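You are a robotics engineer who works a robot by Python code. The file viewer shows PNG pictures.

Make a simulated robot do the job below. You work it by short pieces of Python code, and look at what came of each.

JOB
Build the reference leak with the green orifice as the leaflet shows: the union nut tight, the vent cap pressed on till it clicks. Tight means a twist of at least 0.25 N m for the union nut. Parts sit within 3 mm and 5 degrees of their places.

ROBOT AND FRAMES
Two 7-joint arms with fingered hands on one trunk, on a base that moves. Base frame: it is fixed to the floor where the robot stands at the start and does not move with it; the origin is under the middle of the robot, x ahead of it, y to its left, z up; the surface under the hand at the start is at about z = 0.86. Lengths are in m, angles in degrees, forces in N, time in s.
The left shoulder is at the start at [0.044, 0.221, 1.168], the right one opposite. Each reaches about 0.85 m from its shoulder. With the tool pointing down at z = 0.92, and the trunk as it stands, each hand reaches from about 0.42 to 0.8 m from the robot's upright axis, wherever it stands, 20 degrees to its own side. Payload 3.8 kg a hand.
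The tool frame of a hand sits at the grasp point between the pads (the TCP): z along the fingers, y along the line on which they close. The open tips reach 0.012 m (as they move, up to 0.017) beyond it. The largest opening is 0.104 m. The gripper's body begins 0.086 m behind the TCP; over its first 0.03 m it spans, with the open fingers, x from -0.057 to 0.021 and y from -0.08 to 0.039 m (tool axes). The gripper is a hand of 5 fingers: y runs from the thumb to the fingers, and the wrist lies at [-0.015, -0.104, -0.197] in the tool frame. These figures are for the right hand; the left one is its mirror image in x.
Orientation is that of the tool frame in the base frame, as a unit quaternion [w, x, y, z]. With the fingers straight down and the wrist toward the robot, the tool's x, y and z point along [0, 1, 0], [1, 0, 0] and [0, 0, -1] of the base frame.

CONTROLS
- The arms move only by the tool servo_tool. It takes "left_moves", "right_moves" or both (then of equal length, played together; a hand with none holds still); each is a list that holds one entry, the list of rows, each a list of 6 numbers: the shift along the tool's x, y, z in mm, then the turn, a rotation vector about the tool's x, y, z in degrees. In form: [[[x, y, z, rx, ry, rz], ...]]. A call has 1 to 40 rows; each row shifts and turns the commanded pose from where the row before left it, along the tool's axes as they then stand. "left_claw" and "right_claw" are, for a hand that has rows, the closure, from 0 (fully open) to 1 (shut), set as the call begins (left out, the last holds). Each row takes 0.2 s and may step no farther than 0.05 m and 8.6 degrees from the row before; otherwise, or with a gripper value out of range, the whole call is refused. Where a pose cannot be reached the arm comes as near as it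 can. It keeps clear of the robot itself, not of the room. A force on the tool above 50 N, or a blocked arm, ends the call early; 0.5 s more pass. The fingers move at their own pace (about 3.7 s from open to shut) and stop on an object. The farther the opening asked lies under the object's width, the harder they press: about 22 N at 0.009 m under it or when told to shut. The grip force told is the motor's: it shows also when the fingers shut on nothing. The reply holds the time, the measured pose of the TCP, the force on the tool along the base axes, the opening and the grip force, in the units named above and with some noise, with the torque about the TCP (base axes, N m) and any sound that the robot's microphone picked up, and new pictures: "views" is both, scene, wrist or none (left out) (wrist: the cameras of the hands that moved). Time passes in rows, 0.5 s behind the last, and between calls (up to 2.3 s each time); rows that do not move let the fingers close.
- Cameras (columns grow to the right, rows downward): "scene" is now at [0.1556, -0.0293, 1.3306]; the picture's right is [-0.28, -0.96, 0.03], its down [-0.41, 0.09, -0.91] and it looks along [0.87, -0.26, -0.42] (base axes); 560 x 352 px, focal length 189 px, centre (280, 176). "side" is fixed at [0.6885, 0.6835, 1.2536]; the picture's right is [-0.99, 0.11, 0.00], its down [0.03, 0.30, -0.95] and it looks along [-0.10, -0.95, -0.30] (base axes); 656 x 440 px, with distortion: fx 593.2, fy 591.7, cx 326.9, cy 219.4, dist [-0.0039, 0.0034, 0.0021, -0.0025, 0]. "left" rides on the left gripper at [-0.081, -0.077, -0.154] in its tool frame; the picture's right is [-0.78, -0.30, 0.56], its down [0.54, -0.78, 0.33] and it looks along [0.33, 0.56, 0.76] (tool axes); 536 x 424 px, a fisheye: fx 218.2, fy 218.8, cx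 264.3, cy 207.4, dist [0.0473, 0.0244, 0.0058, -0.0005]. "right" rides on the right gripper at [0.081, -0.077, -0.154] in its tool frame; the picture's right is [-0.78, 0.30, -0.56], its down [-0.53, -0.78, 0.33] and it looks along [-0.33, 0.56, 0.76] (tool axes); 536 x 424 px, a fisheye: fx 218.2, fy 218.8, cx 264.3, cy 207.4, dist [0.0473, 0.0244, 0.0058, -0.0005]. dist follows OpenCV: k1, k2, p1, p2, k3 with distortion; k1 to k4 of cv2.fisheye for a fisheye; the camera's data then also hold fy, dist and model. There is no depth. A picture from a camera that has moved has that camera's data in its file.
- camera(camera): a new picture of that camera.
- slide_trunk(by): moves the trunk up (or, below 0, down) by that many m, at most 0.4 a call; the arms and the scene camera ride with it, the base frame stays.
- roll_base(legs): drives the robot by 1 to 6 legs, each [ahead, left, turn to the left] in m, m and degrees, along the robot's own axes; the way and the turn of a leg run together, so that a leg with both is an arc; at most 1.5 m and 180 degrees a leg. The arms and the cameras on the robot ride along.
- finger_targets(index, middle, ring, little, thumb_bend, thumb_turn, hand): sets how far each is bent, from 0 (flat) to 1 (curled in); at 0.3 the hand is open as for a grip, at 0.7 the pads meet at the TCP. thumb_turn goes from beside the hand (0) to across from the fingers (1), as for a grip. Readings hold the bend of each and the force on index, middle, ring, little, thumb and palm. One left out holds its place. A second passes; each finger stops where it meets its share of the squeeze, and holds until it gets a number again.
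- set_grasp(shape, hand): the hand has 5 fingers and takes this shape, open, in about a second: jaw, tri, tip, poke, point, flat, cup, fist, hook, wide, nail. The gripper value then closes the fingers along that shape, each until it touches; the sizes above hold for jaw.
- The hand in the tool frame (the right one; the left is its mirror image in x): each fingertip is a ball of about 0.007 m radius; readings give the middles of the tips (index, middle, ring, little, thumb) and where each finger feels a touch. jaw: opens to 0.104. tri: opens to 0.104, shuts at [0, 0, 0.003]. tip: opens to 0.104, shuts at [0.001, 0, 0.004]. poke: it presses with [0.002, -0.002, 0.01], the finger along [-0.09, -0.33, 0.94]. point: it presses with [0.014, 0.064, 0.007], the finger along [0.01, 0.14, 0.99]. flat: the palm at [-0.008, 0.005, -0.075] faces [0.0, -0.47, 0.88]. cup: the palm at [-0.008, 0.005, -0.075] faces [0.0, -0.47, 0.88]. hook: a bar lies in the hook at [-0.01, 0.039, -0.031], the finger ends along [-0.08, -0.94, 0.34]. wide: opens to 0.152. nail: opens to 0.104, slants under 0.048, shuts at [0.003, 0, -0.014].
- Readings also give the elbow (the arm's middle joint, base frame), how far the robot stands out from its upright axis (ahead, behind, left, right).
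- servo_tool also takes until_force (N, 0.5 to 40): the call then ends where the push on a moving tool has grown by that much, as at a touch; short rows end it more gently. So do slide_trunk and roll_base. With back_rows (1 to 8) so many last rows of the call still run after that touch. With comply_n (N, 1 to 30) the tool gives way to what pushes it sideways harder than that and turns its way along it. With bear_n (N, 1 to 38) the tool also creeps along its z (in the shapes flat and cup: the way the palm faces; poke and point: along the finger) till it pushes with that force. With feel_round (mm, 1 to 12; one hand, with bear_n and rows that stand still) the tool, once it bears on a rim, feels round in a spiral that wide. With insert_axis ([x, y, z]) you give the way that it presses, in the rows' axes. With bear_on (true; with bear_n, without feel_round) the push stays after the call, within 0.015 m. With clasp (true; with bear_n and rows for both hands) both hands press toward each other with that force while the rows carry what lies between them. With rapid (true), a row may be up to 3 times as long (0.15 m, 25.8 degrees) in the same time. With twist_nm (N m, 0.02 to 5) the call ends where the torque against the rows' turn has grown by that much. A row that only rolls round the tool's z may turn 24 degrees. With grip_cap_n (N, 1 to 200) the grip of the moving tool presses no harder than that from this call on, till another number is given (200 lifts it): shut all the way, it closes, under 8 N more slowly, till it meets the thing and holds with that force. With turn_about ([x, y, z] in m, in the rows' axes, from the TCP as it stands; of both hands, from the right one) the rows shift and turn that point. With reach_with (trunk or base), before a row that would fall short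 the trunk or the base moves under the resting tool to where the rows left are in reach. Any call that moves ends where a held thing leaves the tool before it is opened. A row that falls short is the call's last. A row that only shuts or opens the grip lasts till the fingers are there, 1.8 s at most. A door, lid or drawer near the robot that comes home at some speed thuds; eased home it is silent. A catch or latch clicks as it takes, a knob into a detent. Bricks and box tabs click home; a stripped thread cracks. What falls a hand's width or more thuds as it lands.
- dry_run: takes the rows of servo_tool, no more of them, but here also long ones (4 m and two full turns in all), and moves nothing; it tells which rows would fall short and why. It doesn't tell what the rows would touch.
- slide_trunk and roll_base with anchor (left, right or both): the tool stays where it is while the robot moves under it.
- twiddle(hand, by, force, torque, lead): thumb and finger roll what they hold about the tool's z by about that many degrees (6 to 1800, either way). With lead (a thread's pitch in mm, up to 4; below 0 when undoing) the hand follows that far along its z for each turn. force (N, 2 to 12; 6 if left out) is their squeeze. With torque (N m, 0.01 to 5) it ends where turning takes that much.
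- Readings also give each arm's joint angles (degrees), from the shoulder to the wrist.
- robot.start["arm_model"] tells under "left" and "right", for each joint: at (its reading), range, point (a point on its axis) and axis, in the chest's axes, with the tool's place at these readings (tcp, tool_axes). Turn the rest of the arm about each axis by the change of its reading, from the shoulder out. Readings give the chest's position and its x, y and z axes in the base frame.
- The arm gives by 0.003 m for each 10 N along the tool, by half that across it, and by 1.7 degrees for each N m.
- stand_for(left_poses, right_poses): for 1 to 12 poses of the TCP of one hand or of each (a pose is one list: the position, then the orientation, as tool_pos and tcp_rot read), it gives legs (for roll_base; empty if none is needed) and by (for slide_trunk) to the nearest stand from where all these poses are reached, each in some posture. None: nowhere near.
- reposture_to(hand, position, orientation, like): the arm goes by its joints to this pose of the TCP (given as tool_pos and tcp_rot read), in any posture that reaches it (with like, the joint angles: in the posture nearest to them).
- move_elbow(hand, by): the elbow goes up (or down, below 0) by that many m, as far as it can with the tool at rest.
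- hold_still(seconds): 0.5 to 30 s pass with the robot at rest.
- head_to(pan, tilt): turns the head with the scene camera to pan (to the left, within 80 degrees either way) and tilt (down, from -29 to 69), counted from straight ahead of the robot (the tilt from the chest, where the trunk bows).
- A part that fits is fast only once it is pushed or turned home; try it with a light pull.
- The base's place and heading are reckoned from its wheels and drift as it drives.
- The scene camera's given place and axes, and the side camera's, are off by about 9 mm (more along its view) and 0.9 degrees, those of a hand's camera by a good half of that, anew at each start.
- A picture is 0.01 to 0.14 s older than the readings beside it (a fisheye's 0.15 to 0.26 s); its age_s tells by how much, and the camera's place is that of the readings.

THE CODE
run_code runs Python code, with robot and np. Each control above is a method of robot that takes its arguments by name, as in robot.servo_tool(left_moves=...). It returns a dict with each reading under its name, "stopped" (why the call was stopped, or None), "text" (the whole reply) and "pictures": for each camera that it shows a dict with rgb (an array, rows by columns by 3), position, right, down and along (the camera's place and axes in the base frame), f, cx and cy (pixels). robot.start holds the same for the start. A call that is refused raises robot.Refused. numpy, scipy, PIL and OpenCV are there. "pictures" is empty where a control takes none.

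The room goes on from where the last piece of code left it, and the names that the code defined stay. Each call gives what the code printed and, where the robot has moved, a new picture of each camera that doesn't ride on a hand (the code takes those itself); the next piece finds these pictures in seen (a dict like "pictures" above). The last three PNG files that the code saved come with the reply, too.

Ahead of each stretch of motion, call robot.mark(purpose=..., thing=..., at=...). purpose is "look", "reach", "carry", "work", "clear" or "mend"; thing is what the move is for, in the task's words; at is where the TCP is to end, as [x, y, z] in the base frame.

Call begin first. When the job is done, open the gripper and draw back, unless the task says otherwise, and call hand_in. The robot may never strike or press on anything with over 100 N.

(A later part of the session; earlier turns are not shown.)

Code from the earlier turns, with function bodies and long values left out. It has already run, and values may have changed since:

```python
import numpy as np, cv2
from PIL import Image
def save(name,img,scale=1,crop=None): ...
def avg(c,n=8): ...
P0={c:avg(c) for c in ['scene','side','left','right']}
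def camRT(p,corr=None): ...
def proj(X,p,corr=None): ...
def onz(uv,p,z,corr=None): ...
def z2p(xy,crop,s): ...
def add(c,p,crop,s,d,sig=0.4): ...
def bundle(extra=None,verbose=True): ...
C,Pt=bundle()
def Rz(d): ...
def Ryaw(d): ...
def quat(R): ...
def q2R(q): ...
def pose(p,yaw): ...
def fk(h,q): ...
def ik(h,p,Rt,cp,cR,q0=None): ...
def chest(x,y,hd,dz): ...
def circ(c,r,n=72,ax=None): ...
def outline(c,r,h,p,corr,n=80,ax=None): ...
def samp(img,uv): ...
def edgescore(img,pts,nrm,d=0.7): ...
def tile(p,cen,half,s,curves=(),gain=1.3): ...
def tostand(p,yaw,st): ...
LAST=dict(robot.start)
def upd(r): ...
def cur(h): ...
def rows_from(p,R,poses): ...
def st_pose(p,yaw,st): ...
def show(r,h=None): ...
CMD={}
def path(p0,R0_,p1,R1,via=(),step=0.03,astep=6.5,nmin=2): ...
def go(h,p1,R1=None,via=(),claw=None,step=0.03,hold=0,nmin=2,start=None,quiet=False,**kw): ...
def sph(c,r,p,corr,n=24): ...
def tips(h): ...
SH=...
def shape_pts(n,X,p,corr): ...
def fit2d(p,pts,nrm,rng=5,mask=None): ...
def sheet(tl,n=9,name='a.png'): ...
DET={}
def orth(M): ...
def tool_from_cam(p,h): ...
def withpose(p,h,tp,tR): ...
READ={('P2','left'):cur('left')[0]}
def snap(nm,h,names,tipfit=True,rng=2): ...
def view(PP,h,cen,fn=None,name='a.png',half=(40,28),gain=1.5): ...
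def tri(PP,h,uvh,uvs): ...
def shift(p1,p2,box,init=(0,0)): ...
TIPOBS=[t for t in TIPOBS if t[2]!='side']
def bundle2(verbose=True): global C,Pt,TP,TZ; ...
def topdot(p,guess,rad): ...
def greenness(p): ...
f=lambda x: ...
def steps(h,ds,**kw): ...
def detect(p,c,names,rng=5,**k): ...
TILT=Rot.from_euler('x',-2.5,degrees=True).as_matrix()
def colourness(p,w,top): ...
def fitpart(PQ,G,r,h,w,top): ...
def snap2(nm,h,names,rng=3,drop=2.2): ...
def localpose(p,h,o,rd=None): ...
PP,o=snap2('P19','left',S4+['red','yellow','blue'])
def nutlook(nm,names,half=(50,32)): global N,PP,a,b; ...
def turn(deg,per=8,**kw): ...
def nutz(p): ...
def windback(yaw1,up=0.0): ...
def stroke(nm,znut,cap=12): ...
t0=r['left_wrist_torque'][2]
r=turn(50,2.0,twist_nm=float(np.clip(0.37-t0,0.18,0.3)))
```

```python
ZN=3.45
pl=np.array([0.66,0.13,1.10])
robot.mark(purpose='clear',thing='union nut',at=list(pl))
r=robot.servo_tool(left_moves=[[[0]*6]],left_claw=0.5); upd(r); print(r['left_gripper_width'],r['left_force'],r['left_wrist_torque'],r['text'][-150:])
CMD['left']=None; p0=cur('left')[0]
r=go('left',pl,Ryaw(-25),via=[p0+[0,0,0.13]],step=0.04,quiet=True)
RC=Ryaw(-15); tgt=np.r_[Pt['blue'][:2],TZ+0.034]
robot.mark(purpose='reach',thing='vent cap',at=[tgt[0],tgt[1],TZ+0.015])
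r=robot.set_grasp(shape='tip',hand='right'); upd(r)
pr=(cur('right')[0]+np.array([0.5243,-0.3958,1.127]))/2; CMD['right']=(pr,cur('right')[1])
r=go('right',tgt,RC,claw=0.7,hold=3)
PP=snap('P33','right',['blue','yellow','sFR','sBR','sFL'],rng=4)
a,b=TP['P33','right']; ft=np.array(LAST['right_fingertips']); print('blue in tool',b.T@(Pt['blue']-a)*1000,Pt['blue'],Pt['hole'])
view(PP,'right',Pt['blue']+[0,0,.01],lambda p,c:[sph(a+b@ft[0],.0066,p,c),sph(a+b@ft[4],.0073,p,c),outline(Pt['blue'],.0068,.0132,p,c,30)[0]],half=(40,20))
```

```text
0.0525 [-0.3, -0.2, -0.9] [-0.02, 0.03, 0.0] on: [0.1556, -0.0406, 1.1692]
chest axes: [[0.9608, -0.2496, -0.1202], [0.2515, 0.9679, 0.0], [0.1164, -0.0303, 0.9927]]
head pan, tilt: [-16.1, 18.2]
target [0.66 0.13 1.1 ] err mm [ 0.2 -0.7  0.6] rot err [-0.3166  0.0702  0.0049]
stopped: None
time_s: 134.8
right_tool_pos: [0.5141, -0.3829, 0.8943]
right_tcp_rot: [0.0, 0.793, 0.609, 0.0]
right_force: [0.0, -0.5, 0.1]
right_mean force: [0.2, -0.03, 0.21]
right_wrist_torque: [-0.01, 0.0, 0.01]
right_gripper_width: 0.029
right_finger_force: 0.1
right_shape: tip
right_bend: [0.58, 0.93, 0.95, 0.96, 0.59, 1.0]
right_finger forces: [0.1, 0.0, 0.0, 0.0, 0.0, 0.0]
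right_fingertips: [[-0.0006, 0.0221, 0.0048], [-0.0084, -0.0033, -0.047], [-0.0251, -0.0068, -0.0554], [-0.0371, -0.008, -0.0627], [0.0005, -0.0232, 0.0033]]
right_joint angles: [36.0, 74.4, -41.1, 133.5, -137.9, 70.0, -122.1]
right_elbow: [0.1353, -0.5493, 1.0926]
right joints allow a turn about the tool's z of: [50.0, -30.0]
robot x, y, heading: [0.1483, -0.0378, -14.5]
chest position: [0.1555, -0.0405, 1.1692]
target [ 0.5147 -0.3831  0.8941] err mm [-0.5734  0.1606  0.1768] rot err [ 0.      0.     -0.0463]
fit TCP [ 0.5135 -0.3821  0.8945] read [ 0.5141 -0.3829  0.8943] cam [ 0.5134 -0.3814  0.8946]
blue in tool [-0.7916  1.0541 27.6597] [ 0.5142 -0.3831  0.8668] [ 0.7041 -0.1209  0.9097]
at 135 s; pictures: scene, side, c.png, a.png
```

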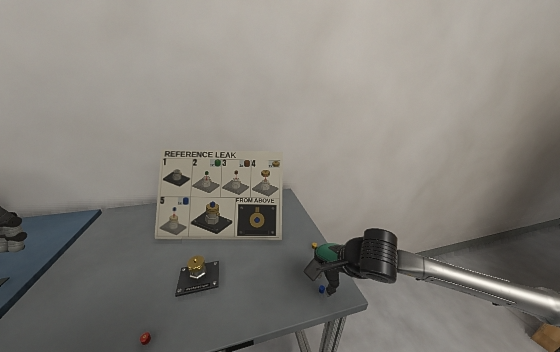

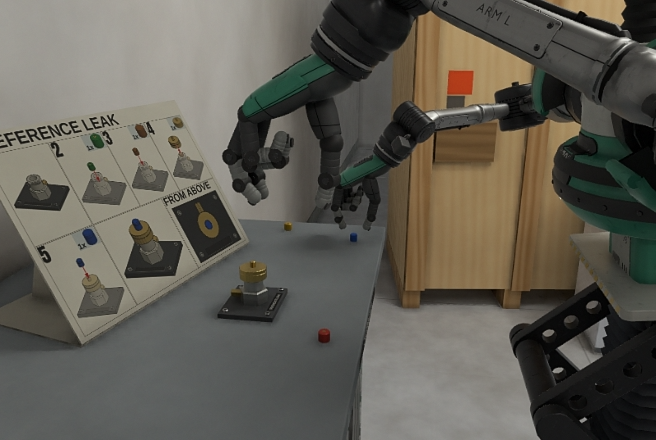

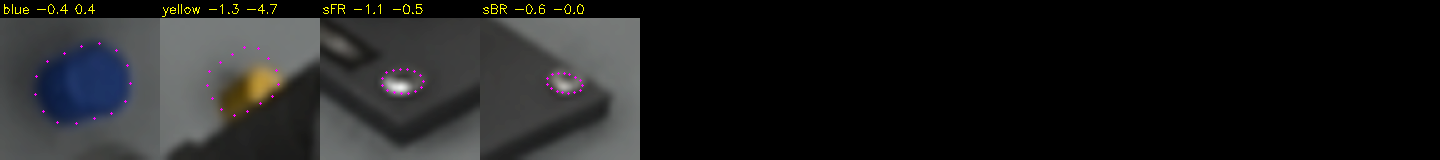

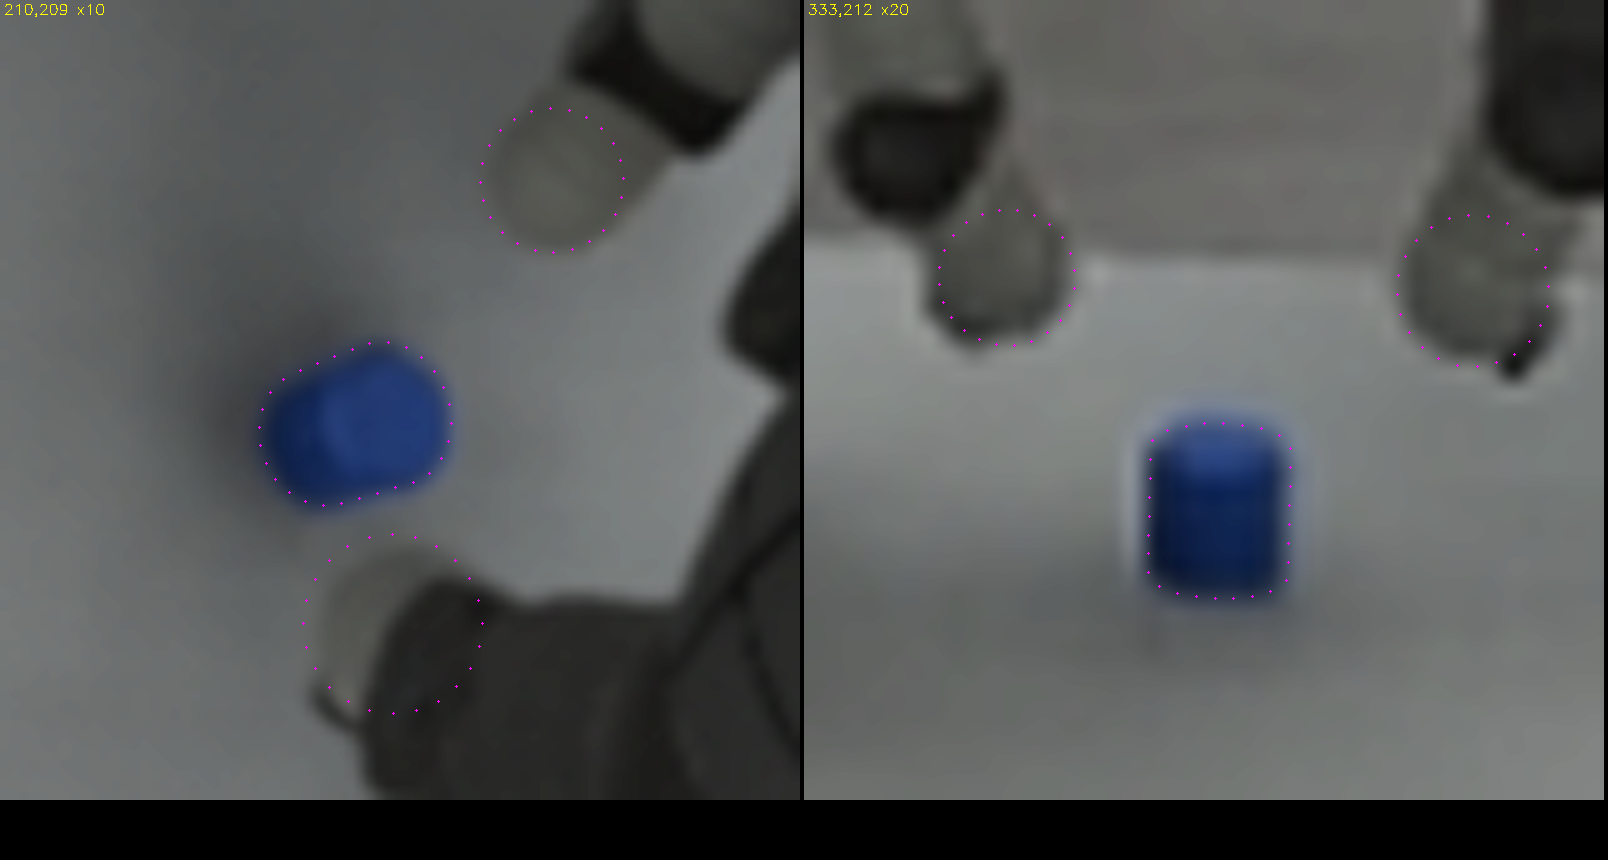

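```python
DET['P33','right'][1].pop('yellow'); SH['blue']=('cyl',.0069,.0138)
p33=DET['P33','right'][0]
TIPOBS+=[('P33','right','right',p33,np.array([0,.0221,.0046]),z2p((553,182),(210,209),10)),('P33','right','right',p33,np.array([0,-.0232,.0032]),z2p((396,626),(210,209),10))]
bundle2(False); a,b=TP['P33','right']; PP['right']=withpose(PP['right'],'right',a,b)
print(a,'blue in tool',b.T@(Pt['blue']-a)*1000,Pt['blue'],Pt['hole'],TZ,C['right'][:3]*1000,np.degrees(C['right'][3:]))
i,e1=tri(PP,'right',z2p((553,182),(210,209),10),z2p((199,278),(333,212),20))
t,e2=tri(PP,'right',z2p((396,626),(210,209),10),z2p((670,290),(333,212),20))
g=Pt['blue']; print(b.T@(i-g)*1000,e1,b.T@(t-g)*1000,e2)
print(nutz(PP['side']))
NT=Pt['hole']+[0,0,ZN/1e3+.00785]
p=PP['side']; c=C['side']
t1=tile(p,proj(NT,p,c)[0],20,20,[outline(NT+[0,0,.0047],.004,.0094,p,c,30)[0],proj(circ(NT,.0198,50),p,c)],1.6)
p=avg('left'); PLf=p; c=C['left']
t2=tile(p,proj(NT,p,c)[0],20,20,[outline(NT+[0,0,.0047],.004,.0094,p,c,30)[0],proj(circ(NT,.0198,50),p,c)],1.6)
Image.fromarray(np.hstack([t1,t2])).save('a.png')
```

```text
[ 0.5138 -0.382   0.8945] blue in tool [-0.6506  0.824  27.2682] [ 0.5144 -0.3828  0.8672] [ 0.7039 -0.1209  0.9099] 0.8602726740813816 [0.9952 2.1586 3.2874] [ 0.1703  0.7813 -0.026 ]
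[  0.2164  21.177  -22.7784] [-0.0016  0.002  -0.0043 -0.0033] [  1.1973 -24.0806 -24.5392] [-0.0571  0.0976 -0.246  -0.103 ]
[0.1308 3.3224]
at 135 s; pictures: a.png
```

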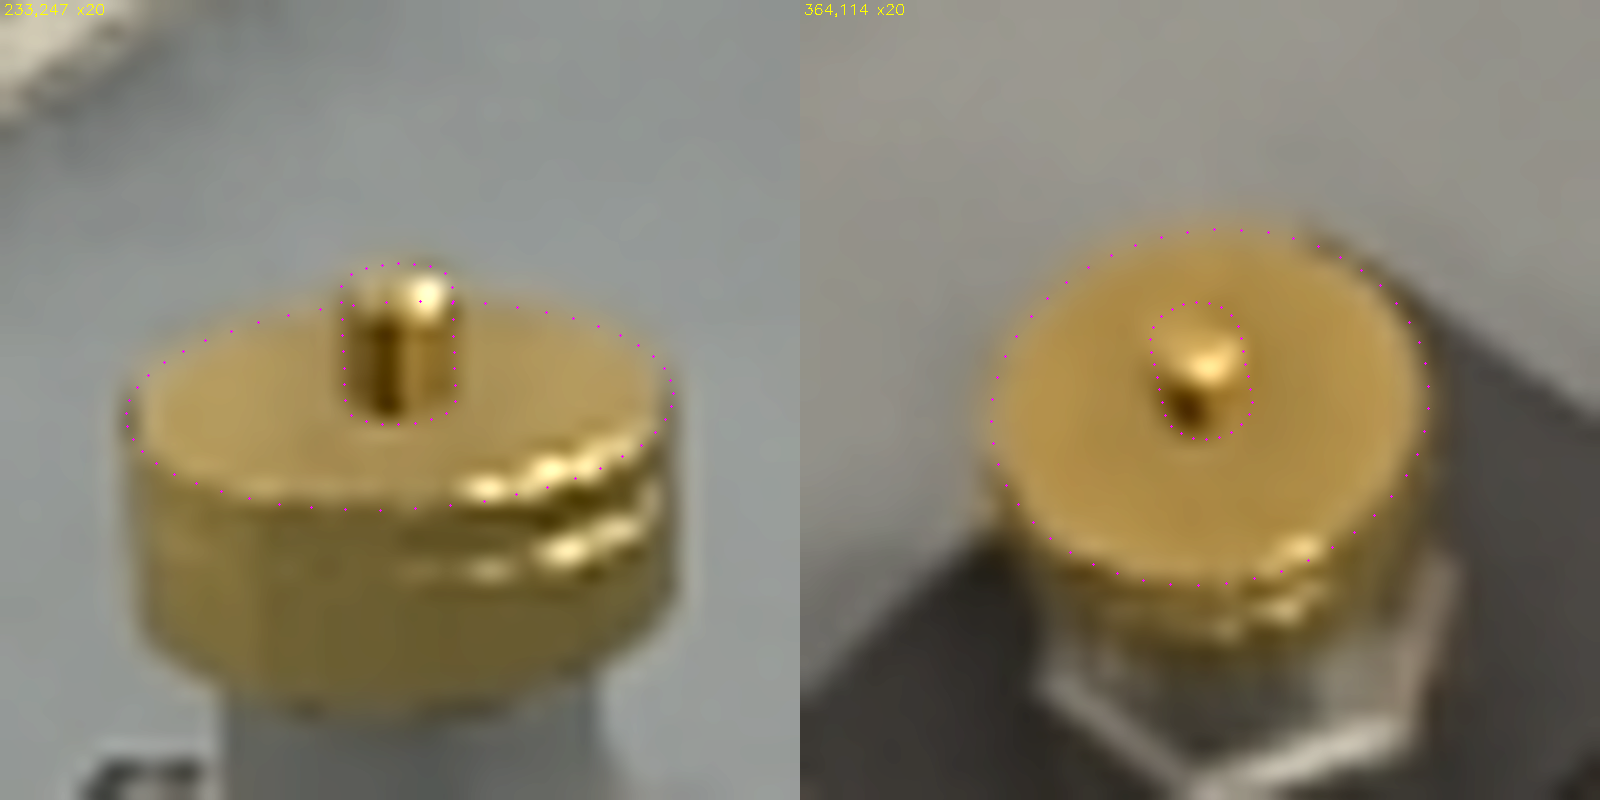

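```python
CMD['right']=(a.copy(),RC); tgt=a+RC@np.array([-0.7,1.5,20.2])/1000
robot.mark(purpose='reach',thing='vent cap',at=list(tgt))
r=go('right',tgt,RC@TILT,step=0.008,claw=0.77,quiet=True)
r=steps('right',[[0,0,0]]*5,claw=1.0,grip_cap_n=10)
PP,o=snap2('P34','right',['sFR','sBR'])
a,b=localpose(PP['right'],'right',o,cur('right')[0]); PP['right']=withpose(PP['right'],'right',a,b)
B=fitpart(PP,Pt['blue'],.0069,.0138,[-1,0,1],.25); print(a,'moved',(B-Pt['blue'])*1000,'in tool',b.T@(B-a)*1000)
view(PP,'right',Pt['blue'],lambda p,c:[outline(B,.0069,.0138,p,c,30)[0]],half=(28,20))
```

```text
target [ 0.5151 -0.3831  0.8743] err mm [-0.1978 -1.9291 -0.6664] rot err [0.2299 0.1329 0.1172]
stopped: None
time_s: 138.1
right_tool_pos: [0.5151, -0.3849, 0.8731]
right_tcp_rot: [0.015, 0.794, 0.608, 0.013]
right_force: [1.3, 0.4, 0.3]
right_mean force: [-0.08, -0.03, 0.17]
right_wrist_torque: [-0.01, 0.03, -0.01]
right_gripper_width: 0.01
right_finger_force: 4.5
right_shape: tip
right_bend: [0.67, 1.0, 1.0, 1.0, 0.65, 1.0]
right_finger forces: [4.6, 0.0, 0.0, 0.0, 4.4, 0.0]
right_fingertips: [[0.0007, 0.0102, 0.0045], [-0.0079, -0.0018, -0.0575], [-0.0254, -0.0048, -0.066], [-0.0366, -0.0051, -0.0698], [-0.0001, -0.0147, 0.003]]
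right_touch: [[0.0008, 0.0059, 0.0035], -, -, -, [0.0002, -0.0085, 0.0018]]
right_joint angles: [32.5, 75.3, -42.8, 133.3, -144.4, 65.1, -119.0]
right_elbow: [0.1275, -0.549, 1.0927]
right joints allow a turn about the tool's z of: [310.0, -30.0]
robot x, y, heading: [0.1483, -0.0378, -14.5]
chest position: [0.1555, -0.0405, 1.1692]
planned end [ 0.5151 -0.3831  0.8743]
landmark res {'sFR': [-0.4, -0.0], 'sBR': [0.3, 0.1]}
[ 0.5151 -0.3836  0.8734] moved [-0.278   1.7463  0.9471] in tool [ 2.1397 -1.7756  5.1736]
at 138 s; pictures: scene, side, c.png, a.png
```

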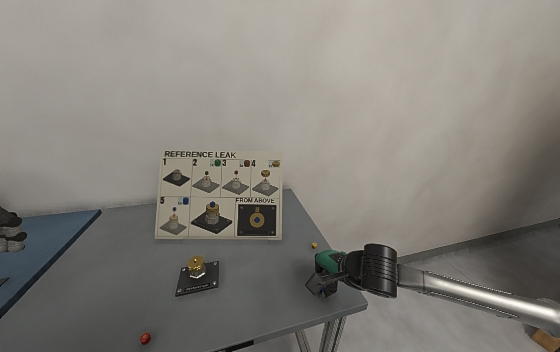

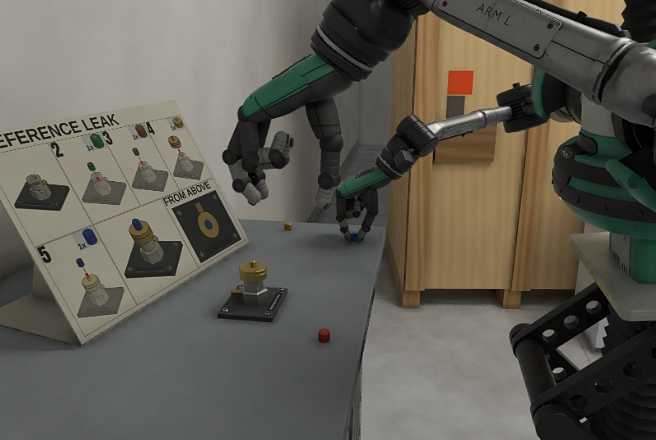

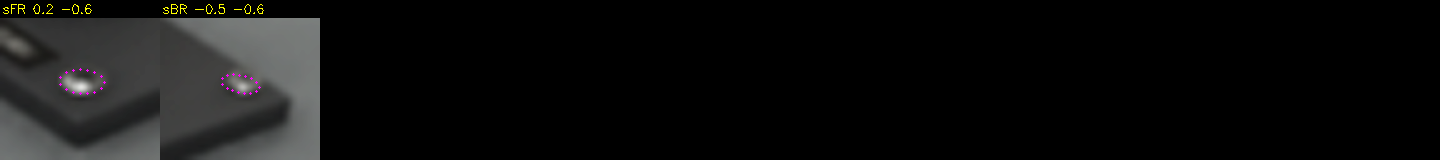

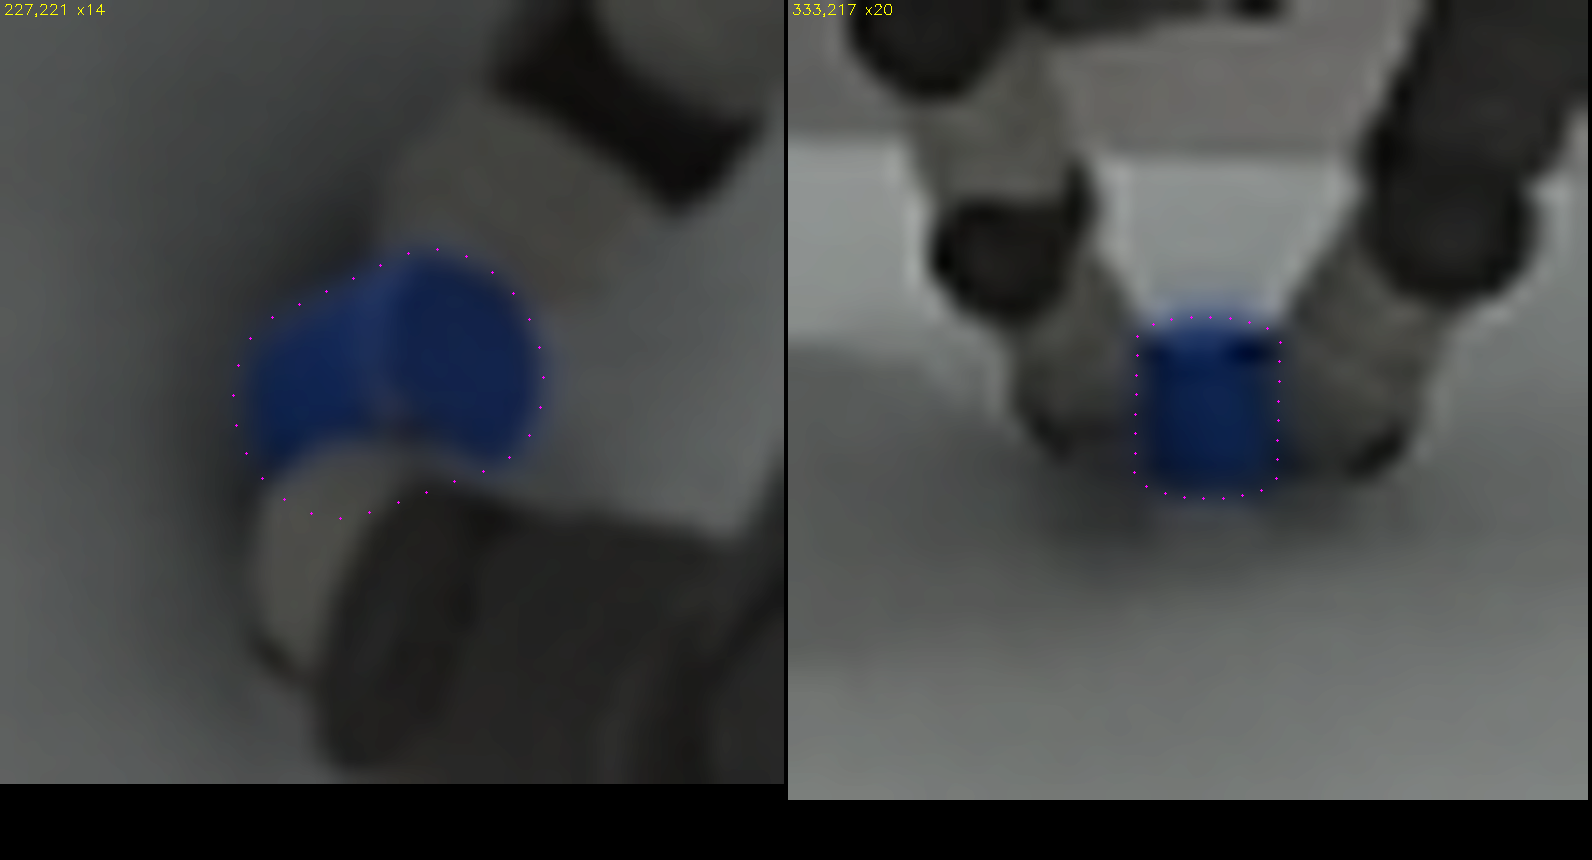

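```python
cin=np.array([0.0008,-0.0014,0.0062]); RP=Ryaw(0)@TILT
p0=a.copy(); CMD['right']=(p0,RC@TILT); tgt=Pt['hole']+[0,0,.0335]-RP@cin; via=[p0+[0,0,0.11],tgt+[0,0,0.035]]
t=robot.dry_run(right_moves=[rows_from(p0,RC@TILT,path(p0,RC@TILT,tgt,RP,via,0.028))])['text']; print(t); assert t.startswith('every row')
robot.mark(purpose='carry',thing='vent cap',at=list(tgt))
r=go('right',tgt,RP,via=via,step=0.028,hold=3)
def caplook(nm,half=(40,24)):
    global PP,a,b,B
    PP,o=snap2(nm,'right',['sBL','sFL','sFR','red'])
    a,b=localpose(PP['right'],'right',o,cur('right')[0]); PP['right']=withpose(PP['right'],'right',a,b)
    G=a+b@cin; B=fitpart(PP,G,.0069,.0138,[-1,0,1],.25); print('TCP',a,'kin',(G-Pt['hole'])*1000,'edge',(B-Pt['hole'])*1000,'in tool',b.T@(B-a)*1000)
    Nn=Pt['hole']+[0,0,ZN/1e3]; N2=fitpart(PP,Nn,.0198,.0157,[.5,.5,-1],.22); print('nut',(N2-Pt['hole'])*1000)
    view(PP,'right',Pt['hole']+[0,0,.02],lambda p,c:[outline(B,.0069,.0138,p,c,30)[0],outline(Nn,.0198,.0157,p,c,50)[0],outline(NT+[0,0,.0049],.004,.0098,p,c,20)[0]],half=half,gain=1.7)
caplook('P35')
```

```text
every row is in reach
right fingertips at the last pose, as now bent (base frame): [[0.716, -0.121, 0.946], [0.702, -0.13, 1.007], [0.698, -0.147, 1.014], [0.697, -0.159, 1.019], [0.692, -0.122, 0.946]]
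stopped: None
time_s: 142.7
right_tool_pos: [0.7056, -0.1237, 0.9502]
right_tcp_rot: [0.018, 0.706, 0.708, 0.016]
right_force: [0.2, 0.2, 0.3]
right_mean force: [0.37, 0.0, -0.15]
right_wrist_torque: [-0.02, -0.02, 0.0]
right_gripper_width: 0.009
right_finger_force: 6.9
right_shape: tip
right_bend: [0.66, 1.0, 1.0, 1.0, 0.65, 1.0]
right_finger forces: [6.6, 0.1, 0.1, 0.0, 6.4, 0.1]
right_fingertips: [[0.0008, 0.011, 0.0041], [-0.0079, -0.0018, -0.0575], [-0.0254, -0.0048, -0.066], [-0.0371, -0.0051, -0.0712], [-0.0003, -0.0129, 0.0018]]
right_touch: [[0.0014, 0.0059, 0.0028], -, -, -, [0.0014, -0.0073, 0.0019]]
right_joint angles: [68.7, 13.2, -61.4, 92.4, -149.0, 84.2, -131.8]
right_elbow: [0.3816, -0.371, 1.0458]
right joints allow a turn about the tool's z of: [100.0, -40.0]
robot x, y, heading: [0.1483, -0.0378, -14.5]
chest position: [0.1547, -0.04, 1.1706]
target [ 0.7051 -0.1217  0.9496] err mm [ 0.5487 -2.0049  0.55  ] rot err [-0.2549 -0.1585 -0.1655]
landmark res {'sBL': [-0.0, 0.4], 'sFL': [-0.3, -0.1], 'sFR': [0.1, -0.0], 'red': [0.1, -0.1]}
TCP [ 0.7075 -0.1229  0.9473] kin [ 2.5277 -1.2198 31.1197] edge [ 1.8462  0.4078 34.157 ] in tool [ 2.4268 -1.9233  3.1311]
nut [-0.0185 -0.3311  3.3983]
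at 143 s; pictures: scene, side, c.png, a.png
```

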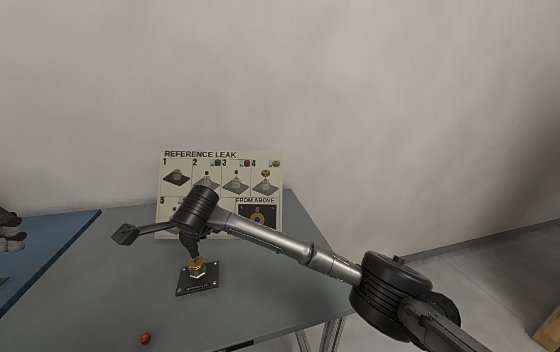

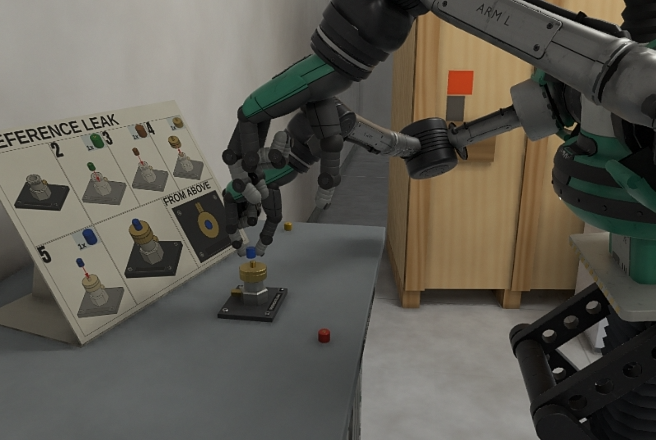

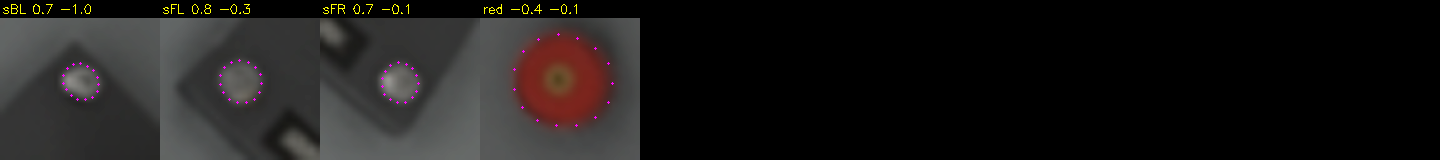

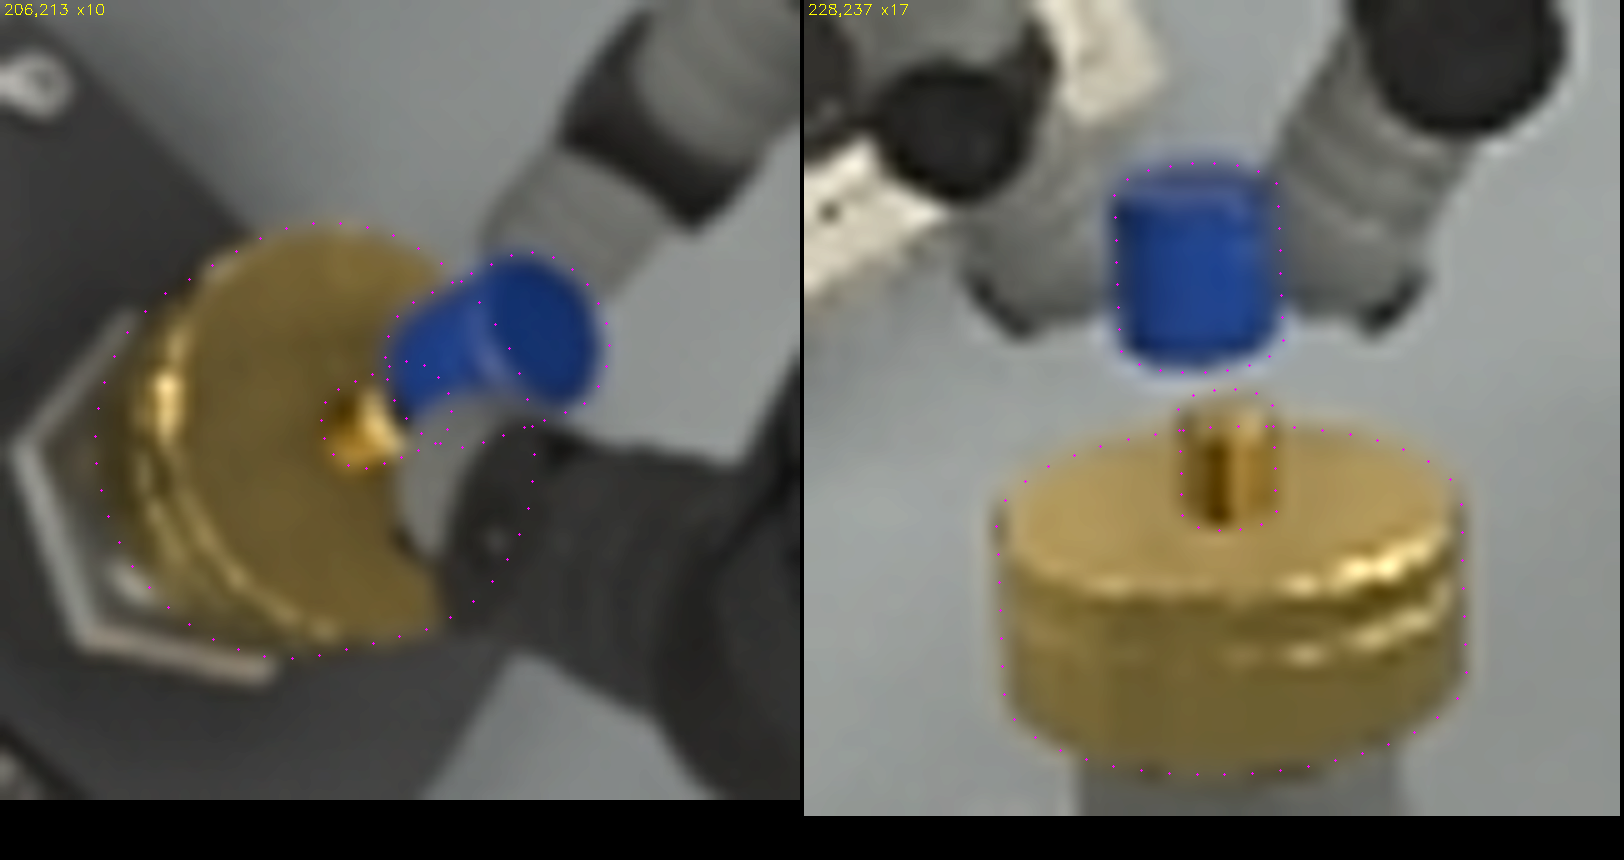

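```python
SH['nutF']=('fix',.0198,.0160); Pt['nutF']=Pt['hole']+[0,0,ZN/1e3]
raw=avg('right'); o,tl=detect(raw,'right',['sBL','sFL','sFR','red'],rng=2); DET['P35','right']=(raw,o); READ['P35','right']=cur('right')[0]
bundle2(False); a,b=TP['P35','right']; print(a,tool_from_cam(raw,'right')[0],Pt['hole'],C['right'][:3]*1000,np.degrees(C['right'][3:]))
PP['right']=withpose(raw,'right',a,b); NT=Pt['hole']+[0,0,.0116]; Nn=Pt['hole']+[0,0,ZN/1e3]
B=fitpart(PP,B,.0069,.0138,[-1,0,1],.25); print('edge',(B-Pt['hole'])*1000,b.T@(B-a)*1000)
p=PP['right']; c=C['right']
ax=np.array([Pt['hole']+[0,0,z] for z in np.arange(-.03,.06,.001)])
t1=tile(p,proj(NT+[0,0,.003],p,c)[0],34,14,[proj(ax,p,c),outline(B,.0069,.0138,p,c,30)[0],proj(circ(NT-[0,0,.0005],.0198,50),p,c),proj(circ(NT,.004,12),p,c)],1.8)
p=avg('left'); c=C['left']
t2=tile(p,proj(NT+[0,0,.008],p,c)[0],17,28,[proj(ax,p,c),outline(B,.0069,.0138,p,c,30)[0],proj(circ(NT-[0,0,.0005],.0198,50),p,c)],1.6)
Image.fromarray(t1).save('a.png'); Image.fromarray(t2).save('b.png')
```

```text
[ 0.7071 -0.123   0.9485] [ 0.7077 -0.1229  0.9492] [ 0.7037 -0.1211  0.9105] [0.96   2.57   3.8104] [0.2371 0.7591 0.0194]
edge [ 1.8785  0.2738 34.1192] [ 2.1719 -1.7476  3.7593]
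at 143 s; pictures: a.png, b.png
```

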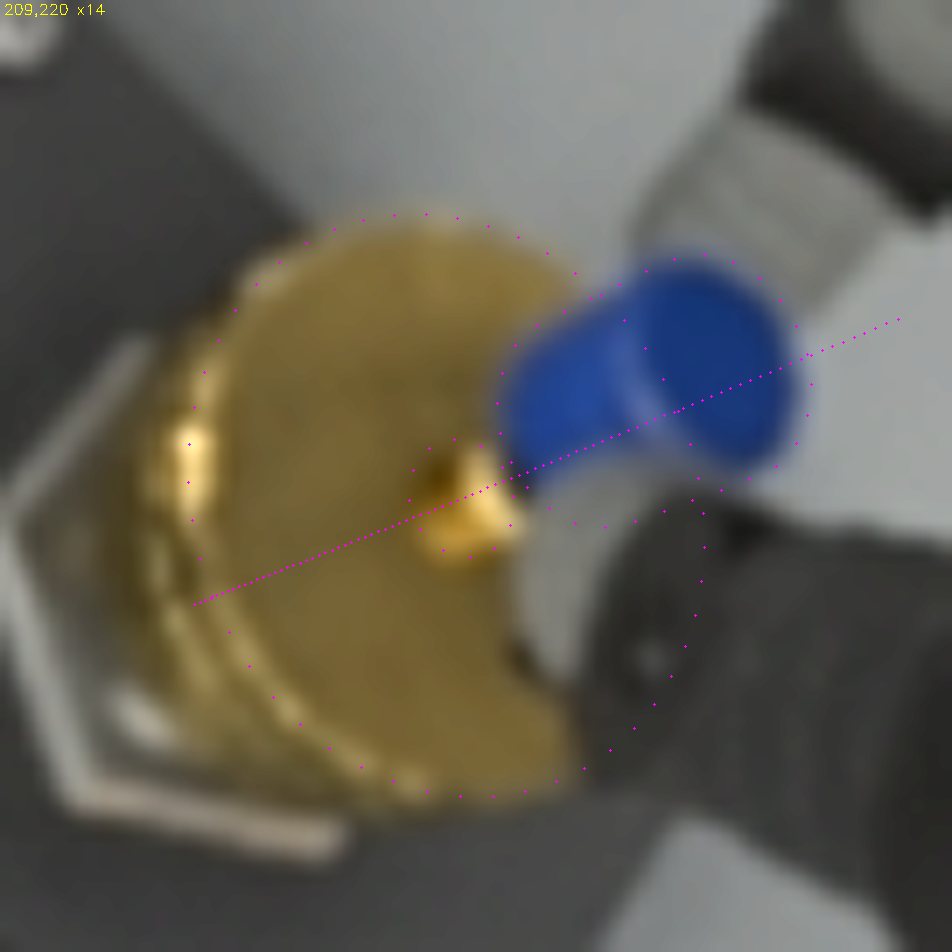

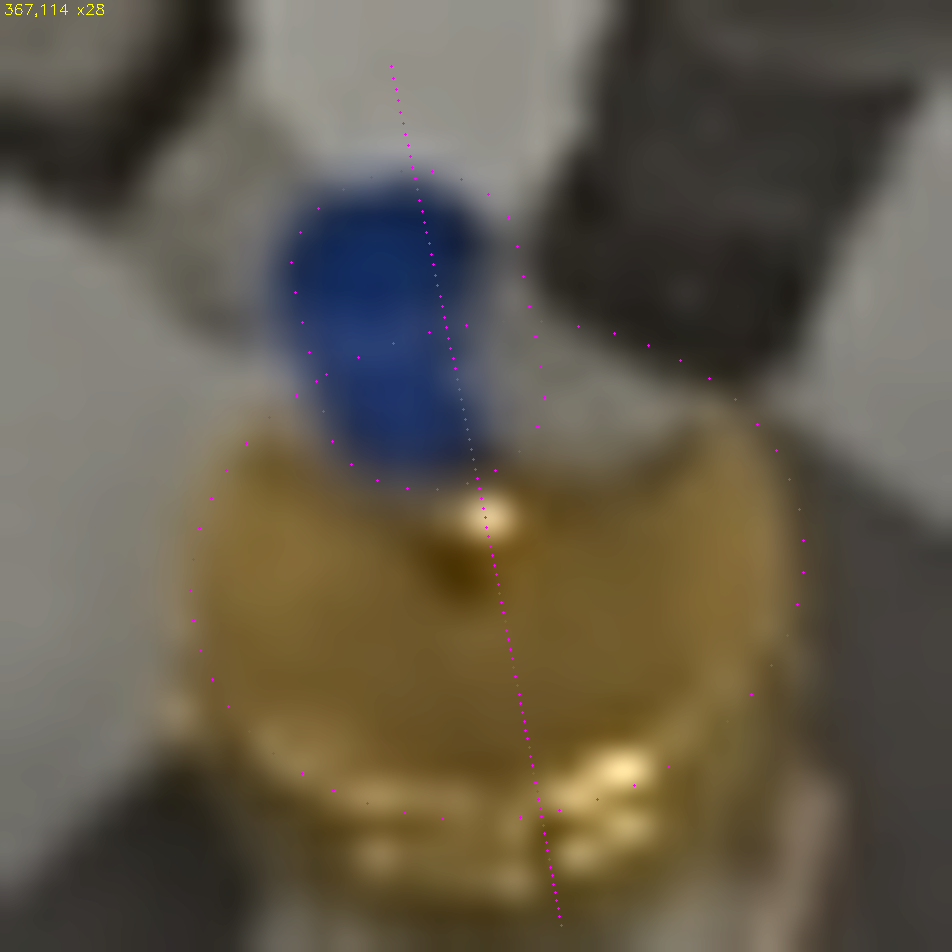

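```python
cin=b.T@(B-a)
r=steps('right',[[-1.2,-.3,-2],[-.6,-.2,-2],[0,0,0],[0,0,0]])
caplook('P36')
def axview():
    p=PP['right']; c=C['right']
    t1=tile(p,proj(NT+[0,0,.003],p,c)[0],34,14,[proj(ax,p,c),outline(B,.0069,.0138,p,c,30)[0],proj(circ(NT-[0,0,.0005],.0198,50),p,c),proj(circ(NT,.004,12),p,c)],1.8)
    Image.fromarray(t1).save('b.png')
axview()
```

```text
stopped: None
time_s: 143.7
right_tool_pos: [0.7047, -0.1236, 0.946]
right_tcp_rot: [0.014, 0.707, 0.707, 0.015]
right_force: [0.9, -0.3, 1.0]
right_mean force: [0.01, 0.12, -0.13]
right_wrist_torque: [0.0, 0.01, 0.03]
right_gripper_width: 0.009
right_finger_force: 7.2
right_shape: tip
right_bend: [0.66, 1.0, 1.0, 1.0, 0.65, 1.0]
right_finger forces: [6.6, 0.0, 0.1, 0.1, 6.3, 0.1]
right_fingertips: [[0.0008, 0.011, 0.0041], [-0.0079, -0.0018, -0.0575], [-0.0254, -0.0048, -0.066], [-0.0371, -0.0051, -0.0712], [-0.0003, -0.0129, 0.0018]]
right_touch: [[0.0007, 0.0062, 0.0028], -, -, -, [0.0011, -0.0071, 0.0018]]
right_joint angles: [70.5, 14.5, -64.4, 92.5, -146.8, 82.8, -129.7]
right_elbow: [0.3821, -0.3779, 1.0518]
right joints allow a turn about the tool's z of: [100.0, -40.0]
robot x, y, heading: [0.1483, -0.0378, -14.5]
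chest position: [0.1544, -0.0393, 1.1714]
planned end [ 0.7033 -0.1222  0.9456]
landmark res {'sBL': [-0.1, 0.0], 'sFL': [-0.0, 0.0], 'sFR': [-0.0, -0.1], 'red': [0.1, -0.0]}
TCP [ 0.7051 -0.1232  0.9434] kin [-0.1363  0.1226 29.1186] edge [-0.4528  0.2969 29.2425] in tool [ 2.3474 -2.0583  3.6232]
nut [ 0.1724 -0.2141  3.3837]
at 144 s; pictures: scene, side, c.png, a.png, b.png
```

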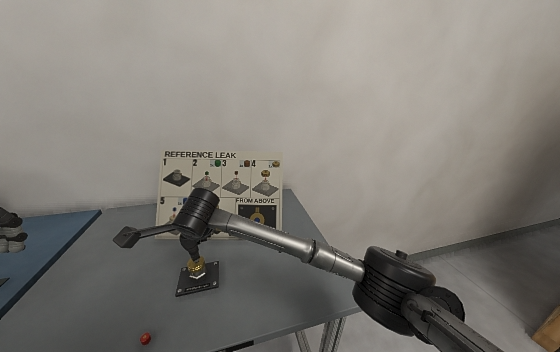

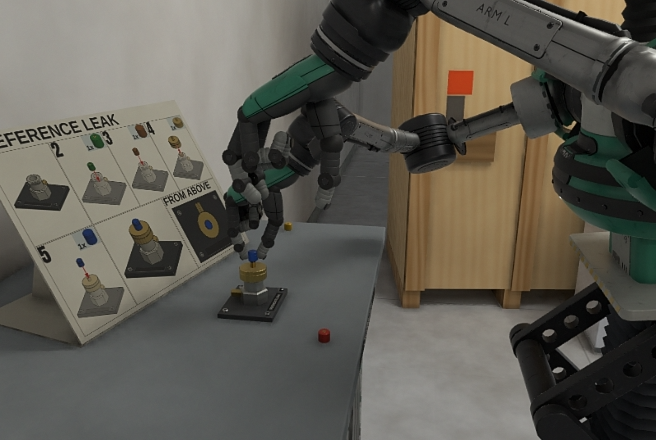

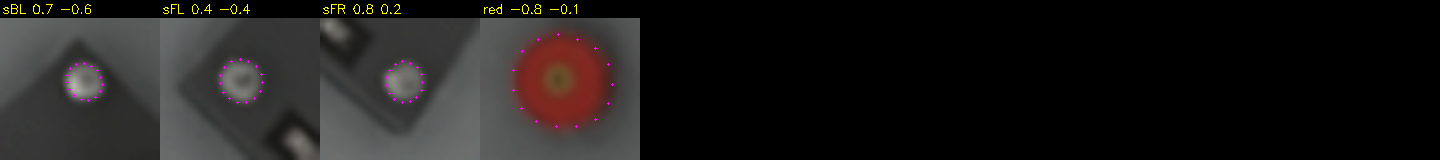

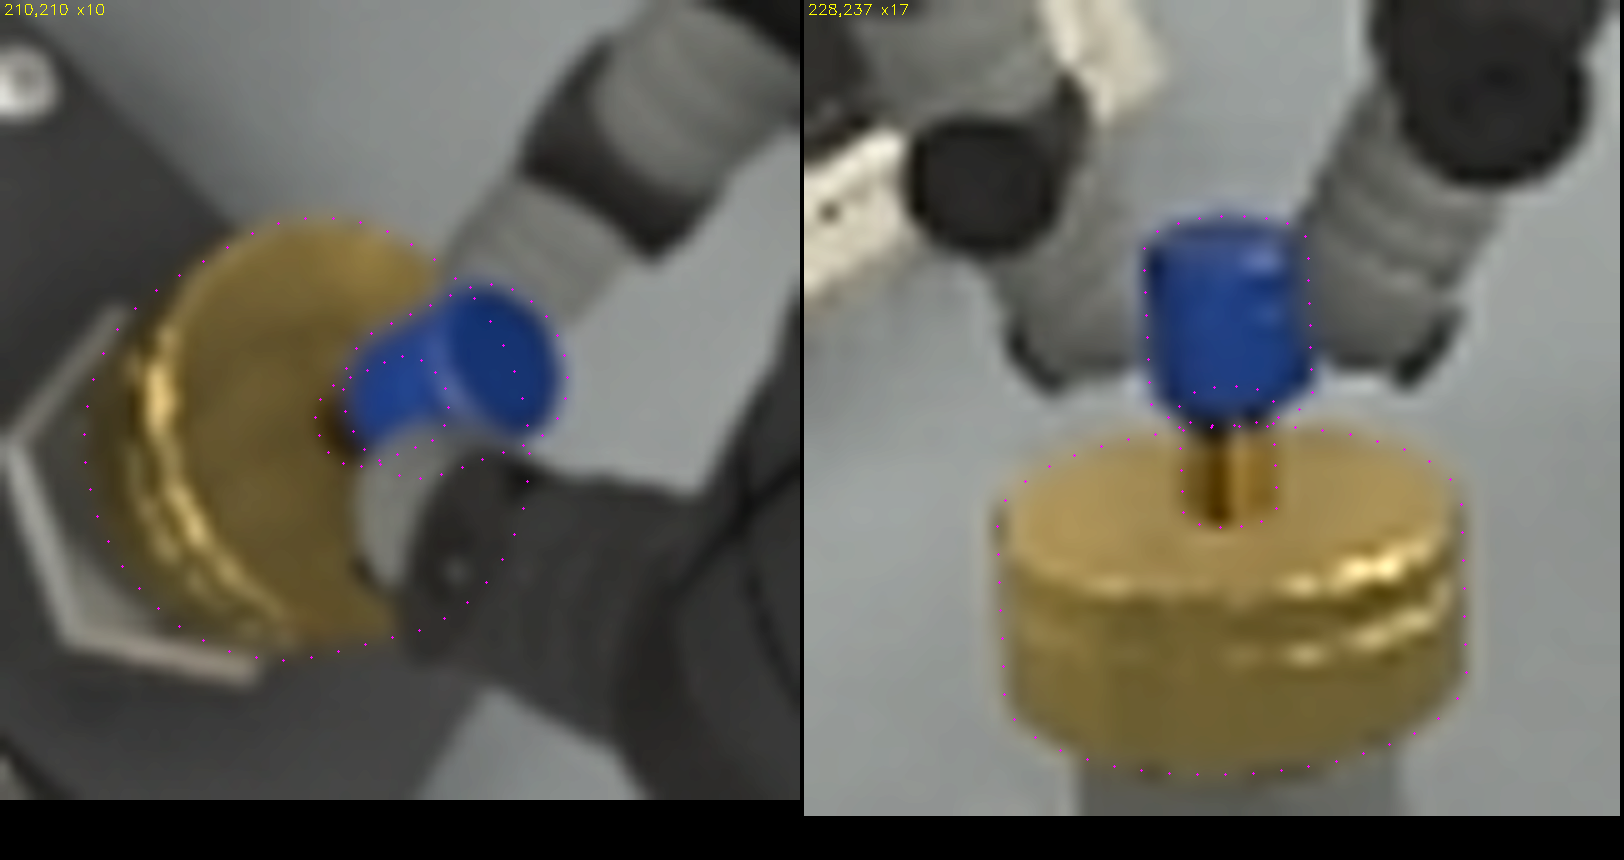

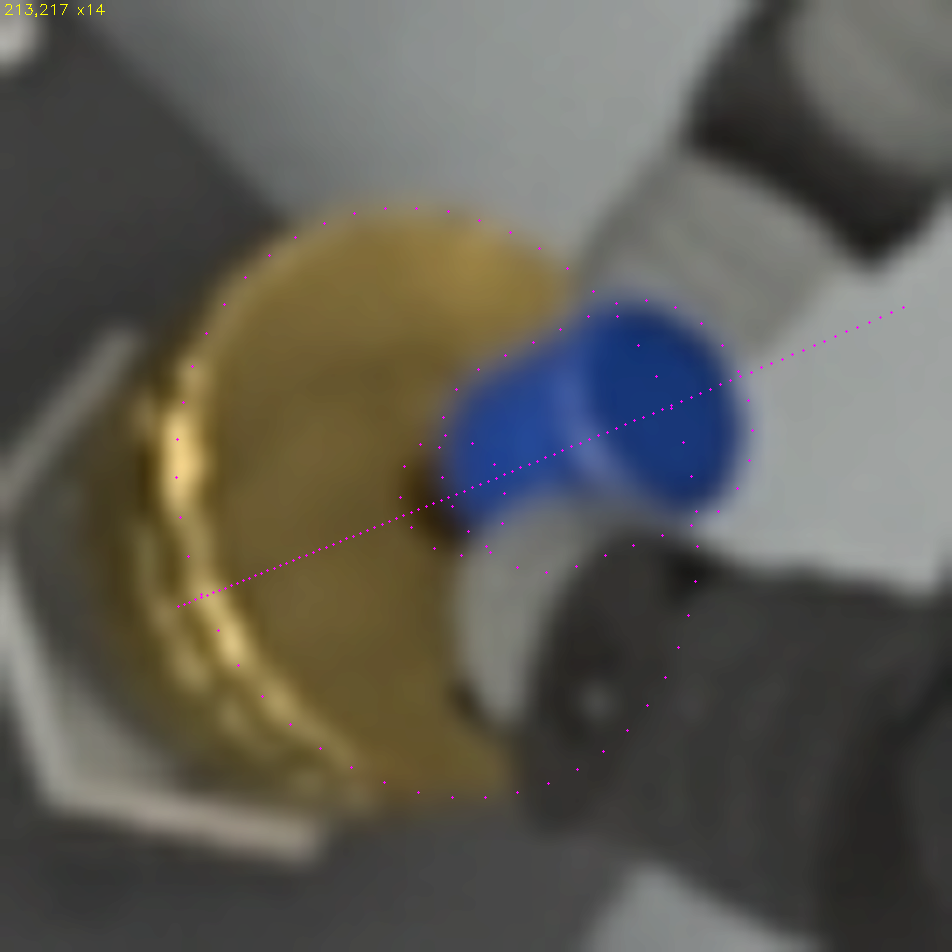

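```python
robot.mark(purpose='carry',thing='vent cap',at=list(a+[0.0004,-0.0003,-0.0105]))
r=steps('right',[[.4,-.3,-.4]]+[[0,0,-.6]]*18+[[0,0,0]]*2,until_force=2)
caplook('P37'); axview()
```

```text
stopped: stopped in row 21 (right hand): the force on the tool changed by as much as was asked; the commanded pose now lies on the row's line, as far along as the tool got
time_s: 148.3
right_tool_pos: [0.7053, -0.1249, 0.9344]
right_tcp_rot: [0.014, 0.707, 0.707, 0.015]
right_force: [-0.8, 0.7, 1.7]
right_mean force: [-0.07, -0.12, 2.3]
right_wrist_torque: [-0.04, 0.0, 0.01]
right_gripper_width: 0.0095
right_finger_force: 7.5
right_shape: tip
right_bend: [0.67, 1.0, 1.0, 1.0, 0.65, 1.0]
right_finger forces: [6.4, 0.0, 0.0, 0.0, 6.4, 0.1]
right_fingertips: [[0.0008, 0.0103, 0.0044], [-0.0079, -0.0018, -0.0575], [-0.0254, -0.0048, -0.066], [-0.0371, -0.0051, -0.0712], [0.0, -0.0131, 0.0031]]
right_touch: [[0.0015, 0.0051, 0.0027], -, -, -, [0.0012, -0.0073, 0.0023]]
right_joint angles: [69.8, 14.7, -65.1, 92.0, -147.4, 81.6, -129.4]
right_elbow: [0.3792, -0.3765, 1.0461]
right joints allow a turn about the tool's z of: [100.0, -40.0]
robot x, y, heading: [0.1483, -0.0378, -14.5]
chest position: [0.1542, -0.0393, 1.1714]
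stopped in row 21 (right hand): the force on the tool changed by as much as was asked; the commanded pose now lies on the row's line, as far along as the tool got
planned end [ 0.7037 -0.1225  0.9344]
landmark res {'sBL': [-0.2, -0.0], 'sFL': [0.3, -0.1], 'sFR': [-0.2, -0.2], 'red': [-0.0, 0.2]}
TCP [ 0.7056 -0.1232  0.9335] kin [ 0.2976  0.0445 19.2207] edge [-0.2888  0.1678 19.9172] in tool [ 2.2953 -2.3043  3.0389]
nut [ 0.132  -0.6362  2.5459]
at 148 s; pictures: scene, side, c.png, a.png, b.png
```

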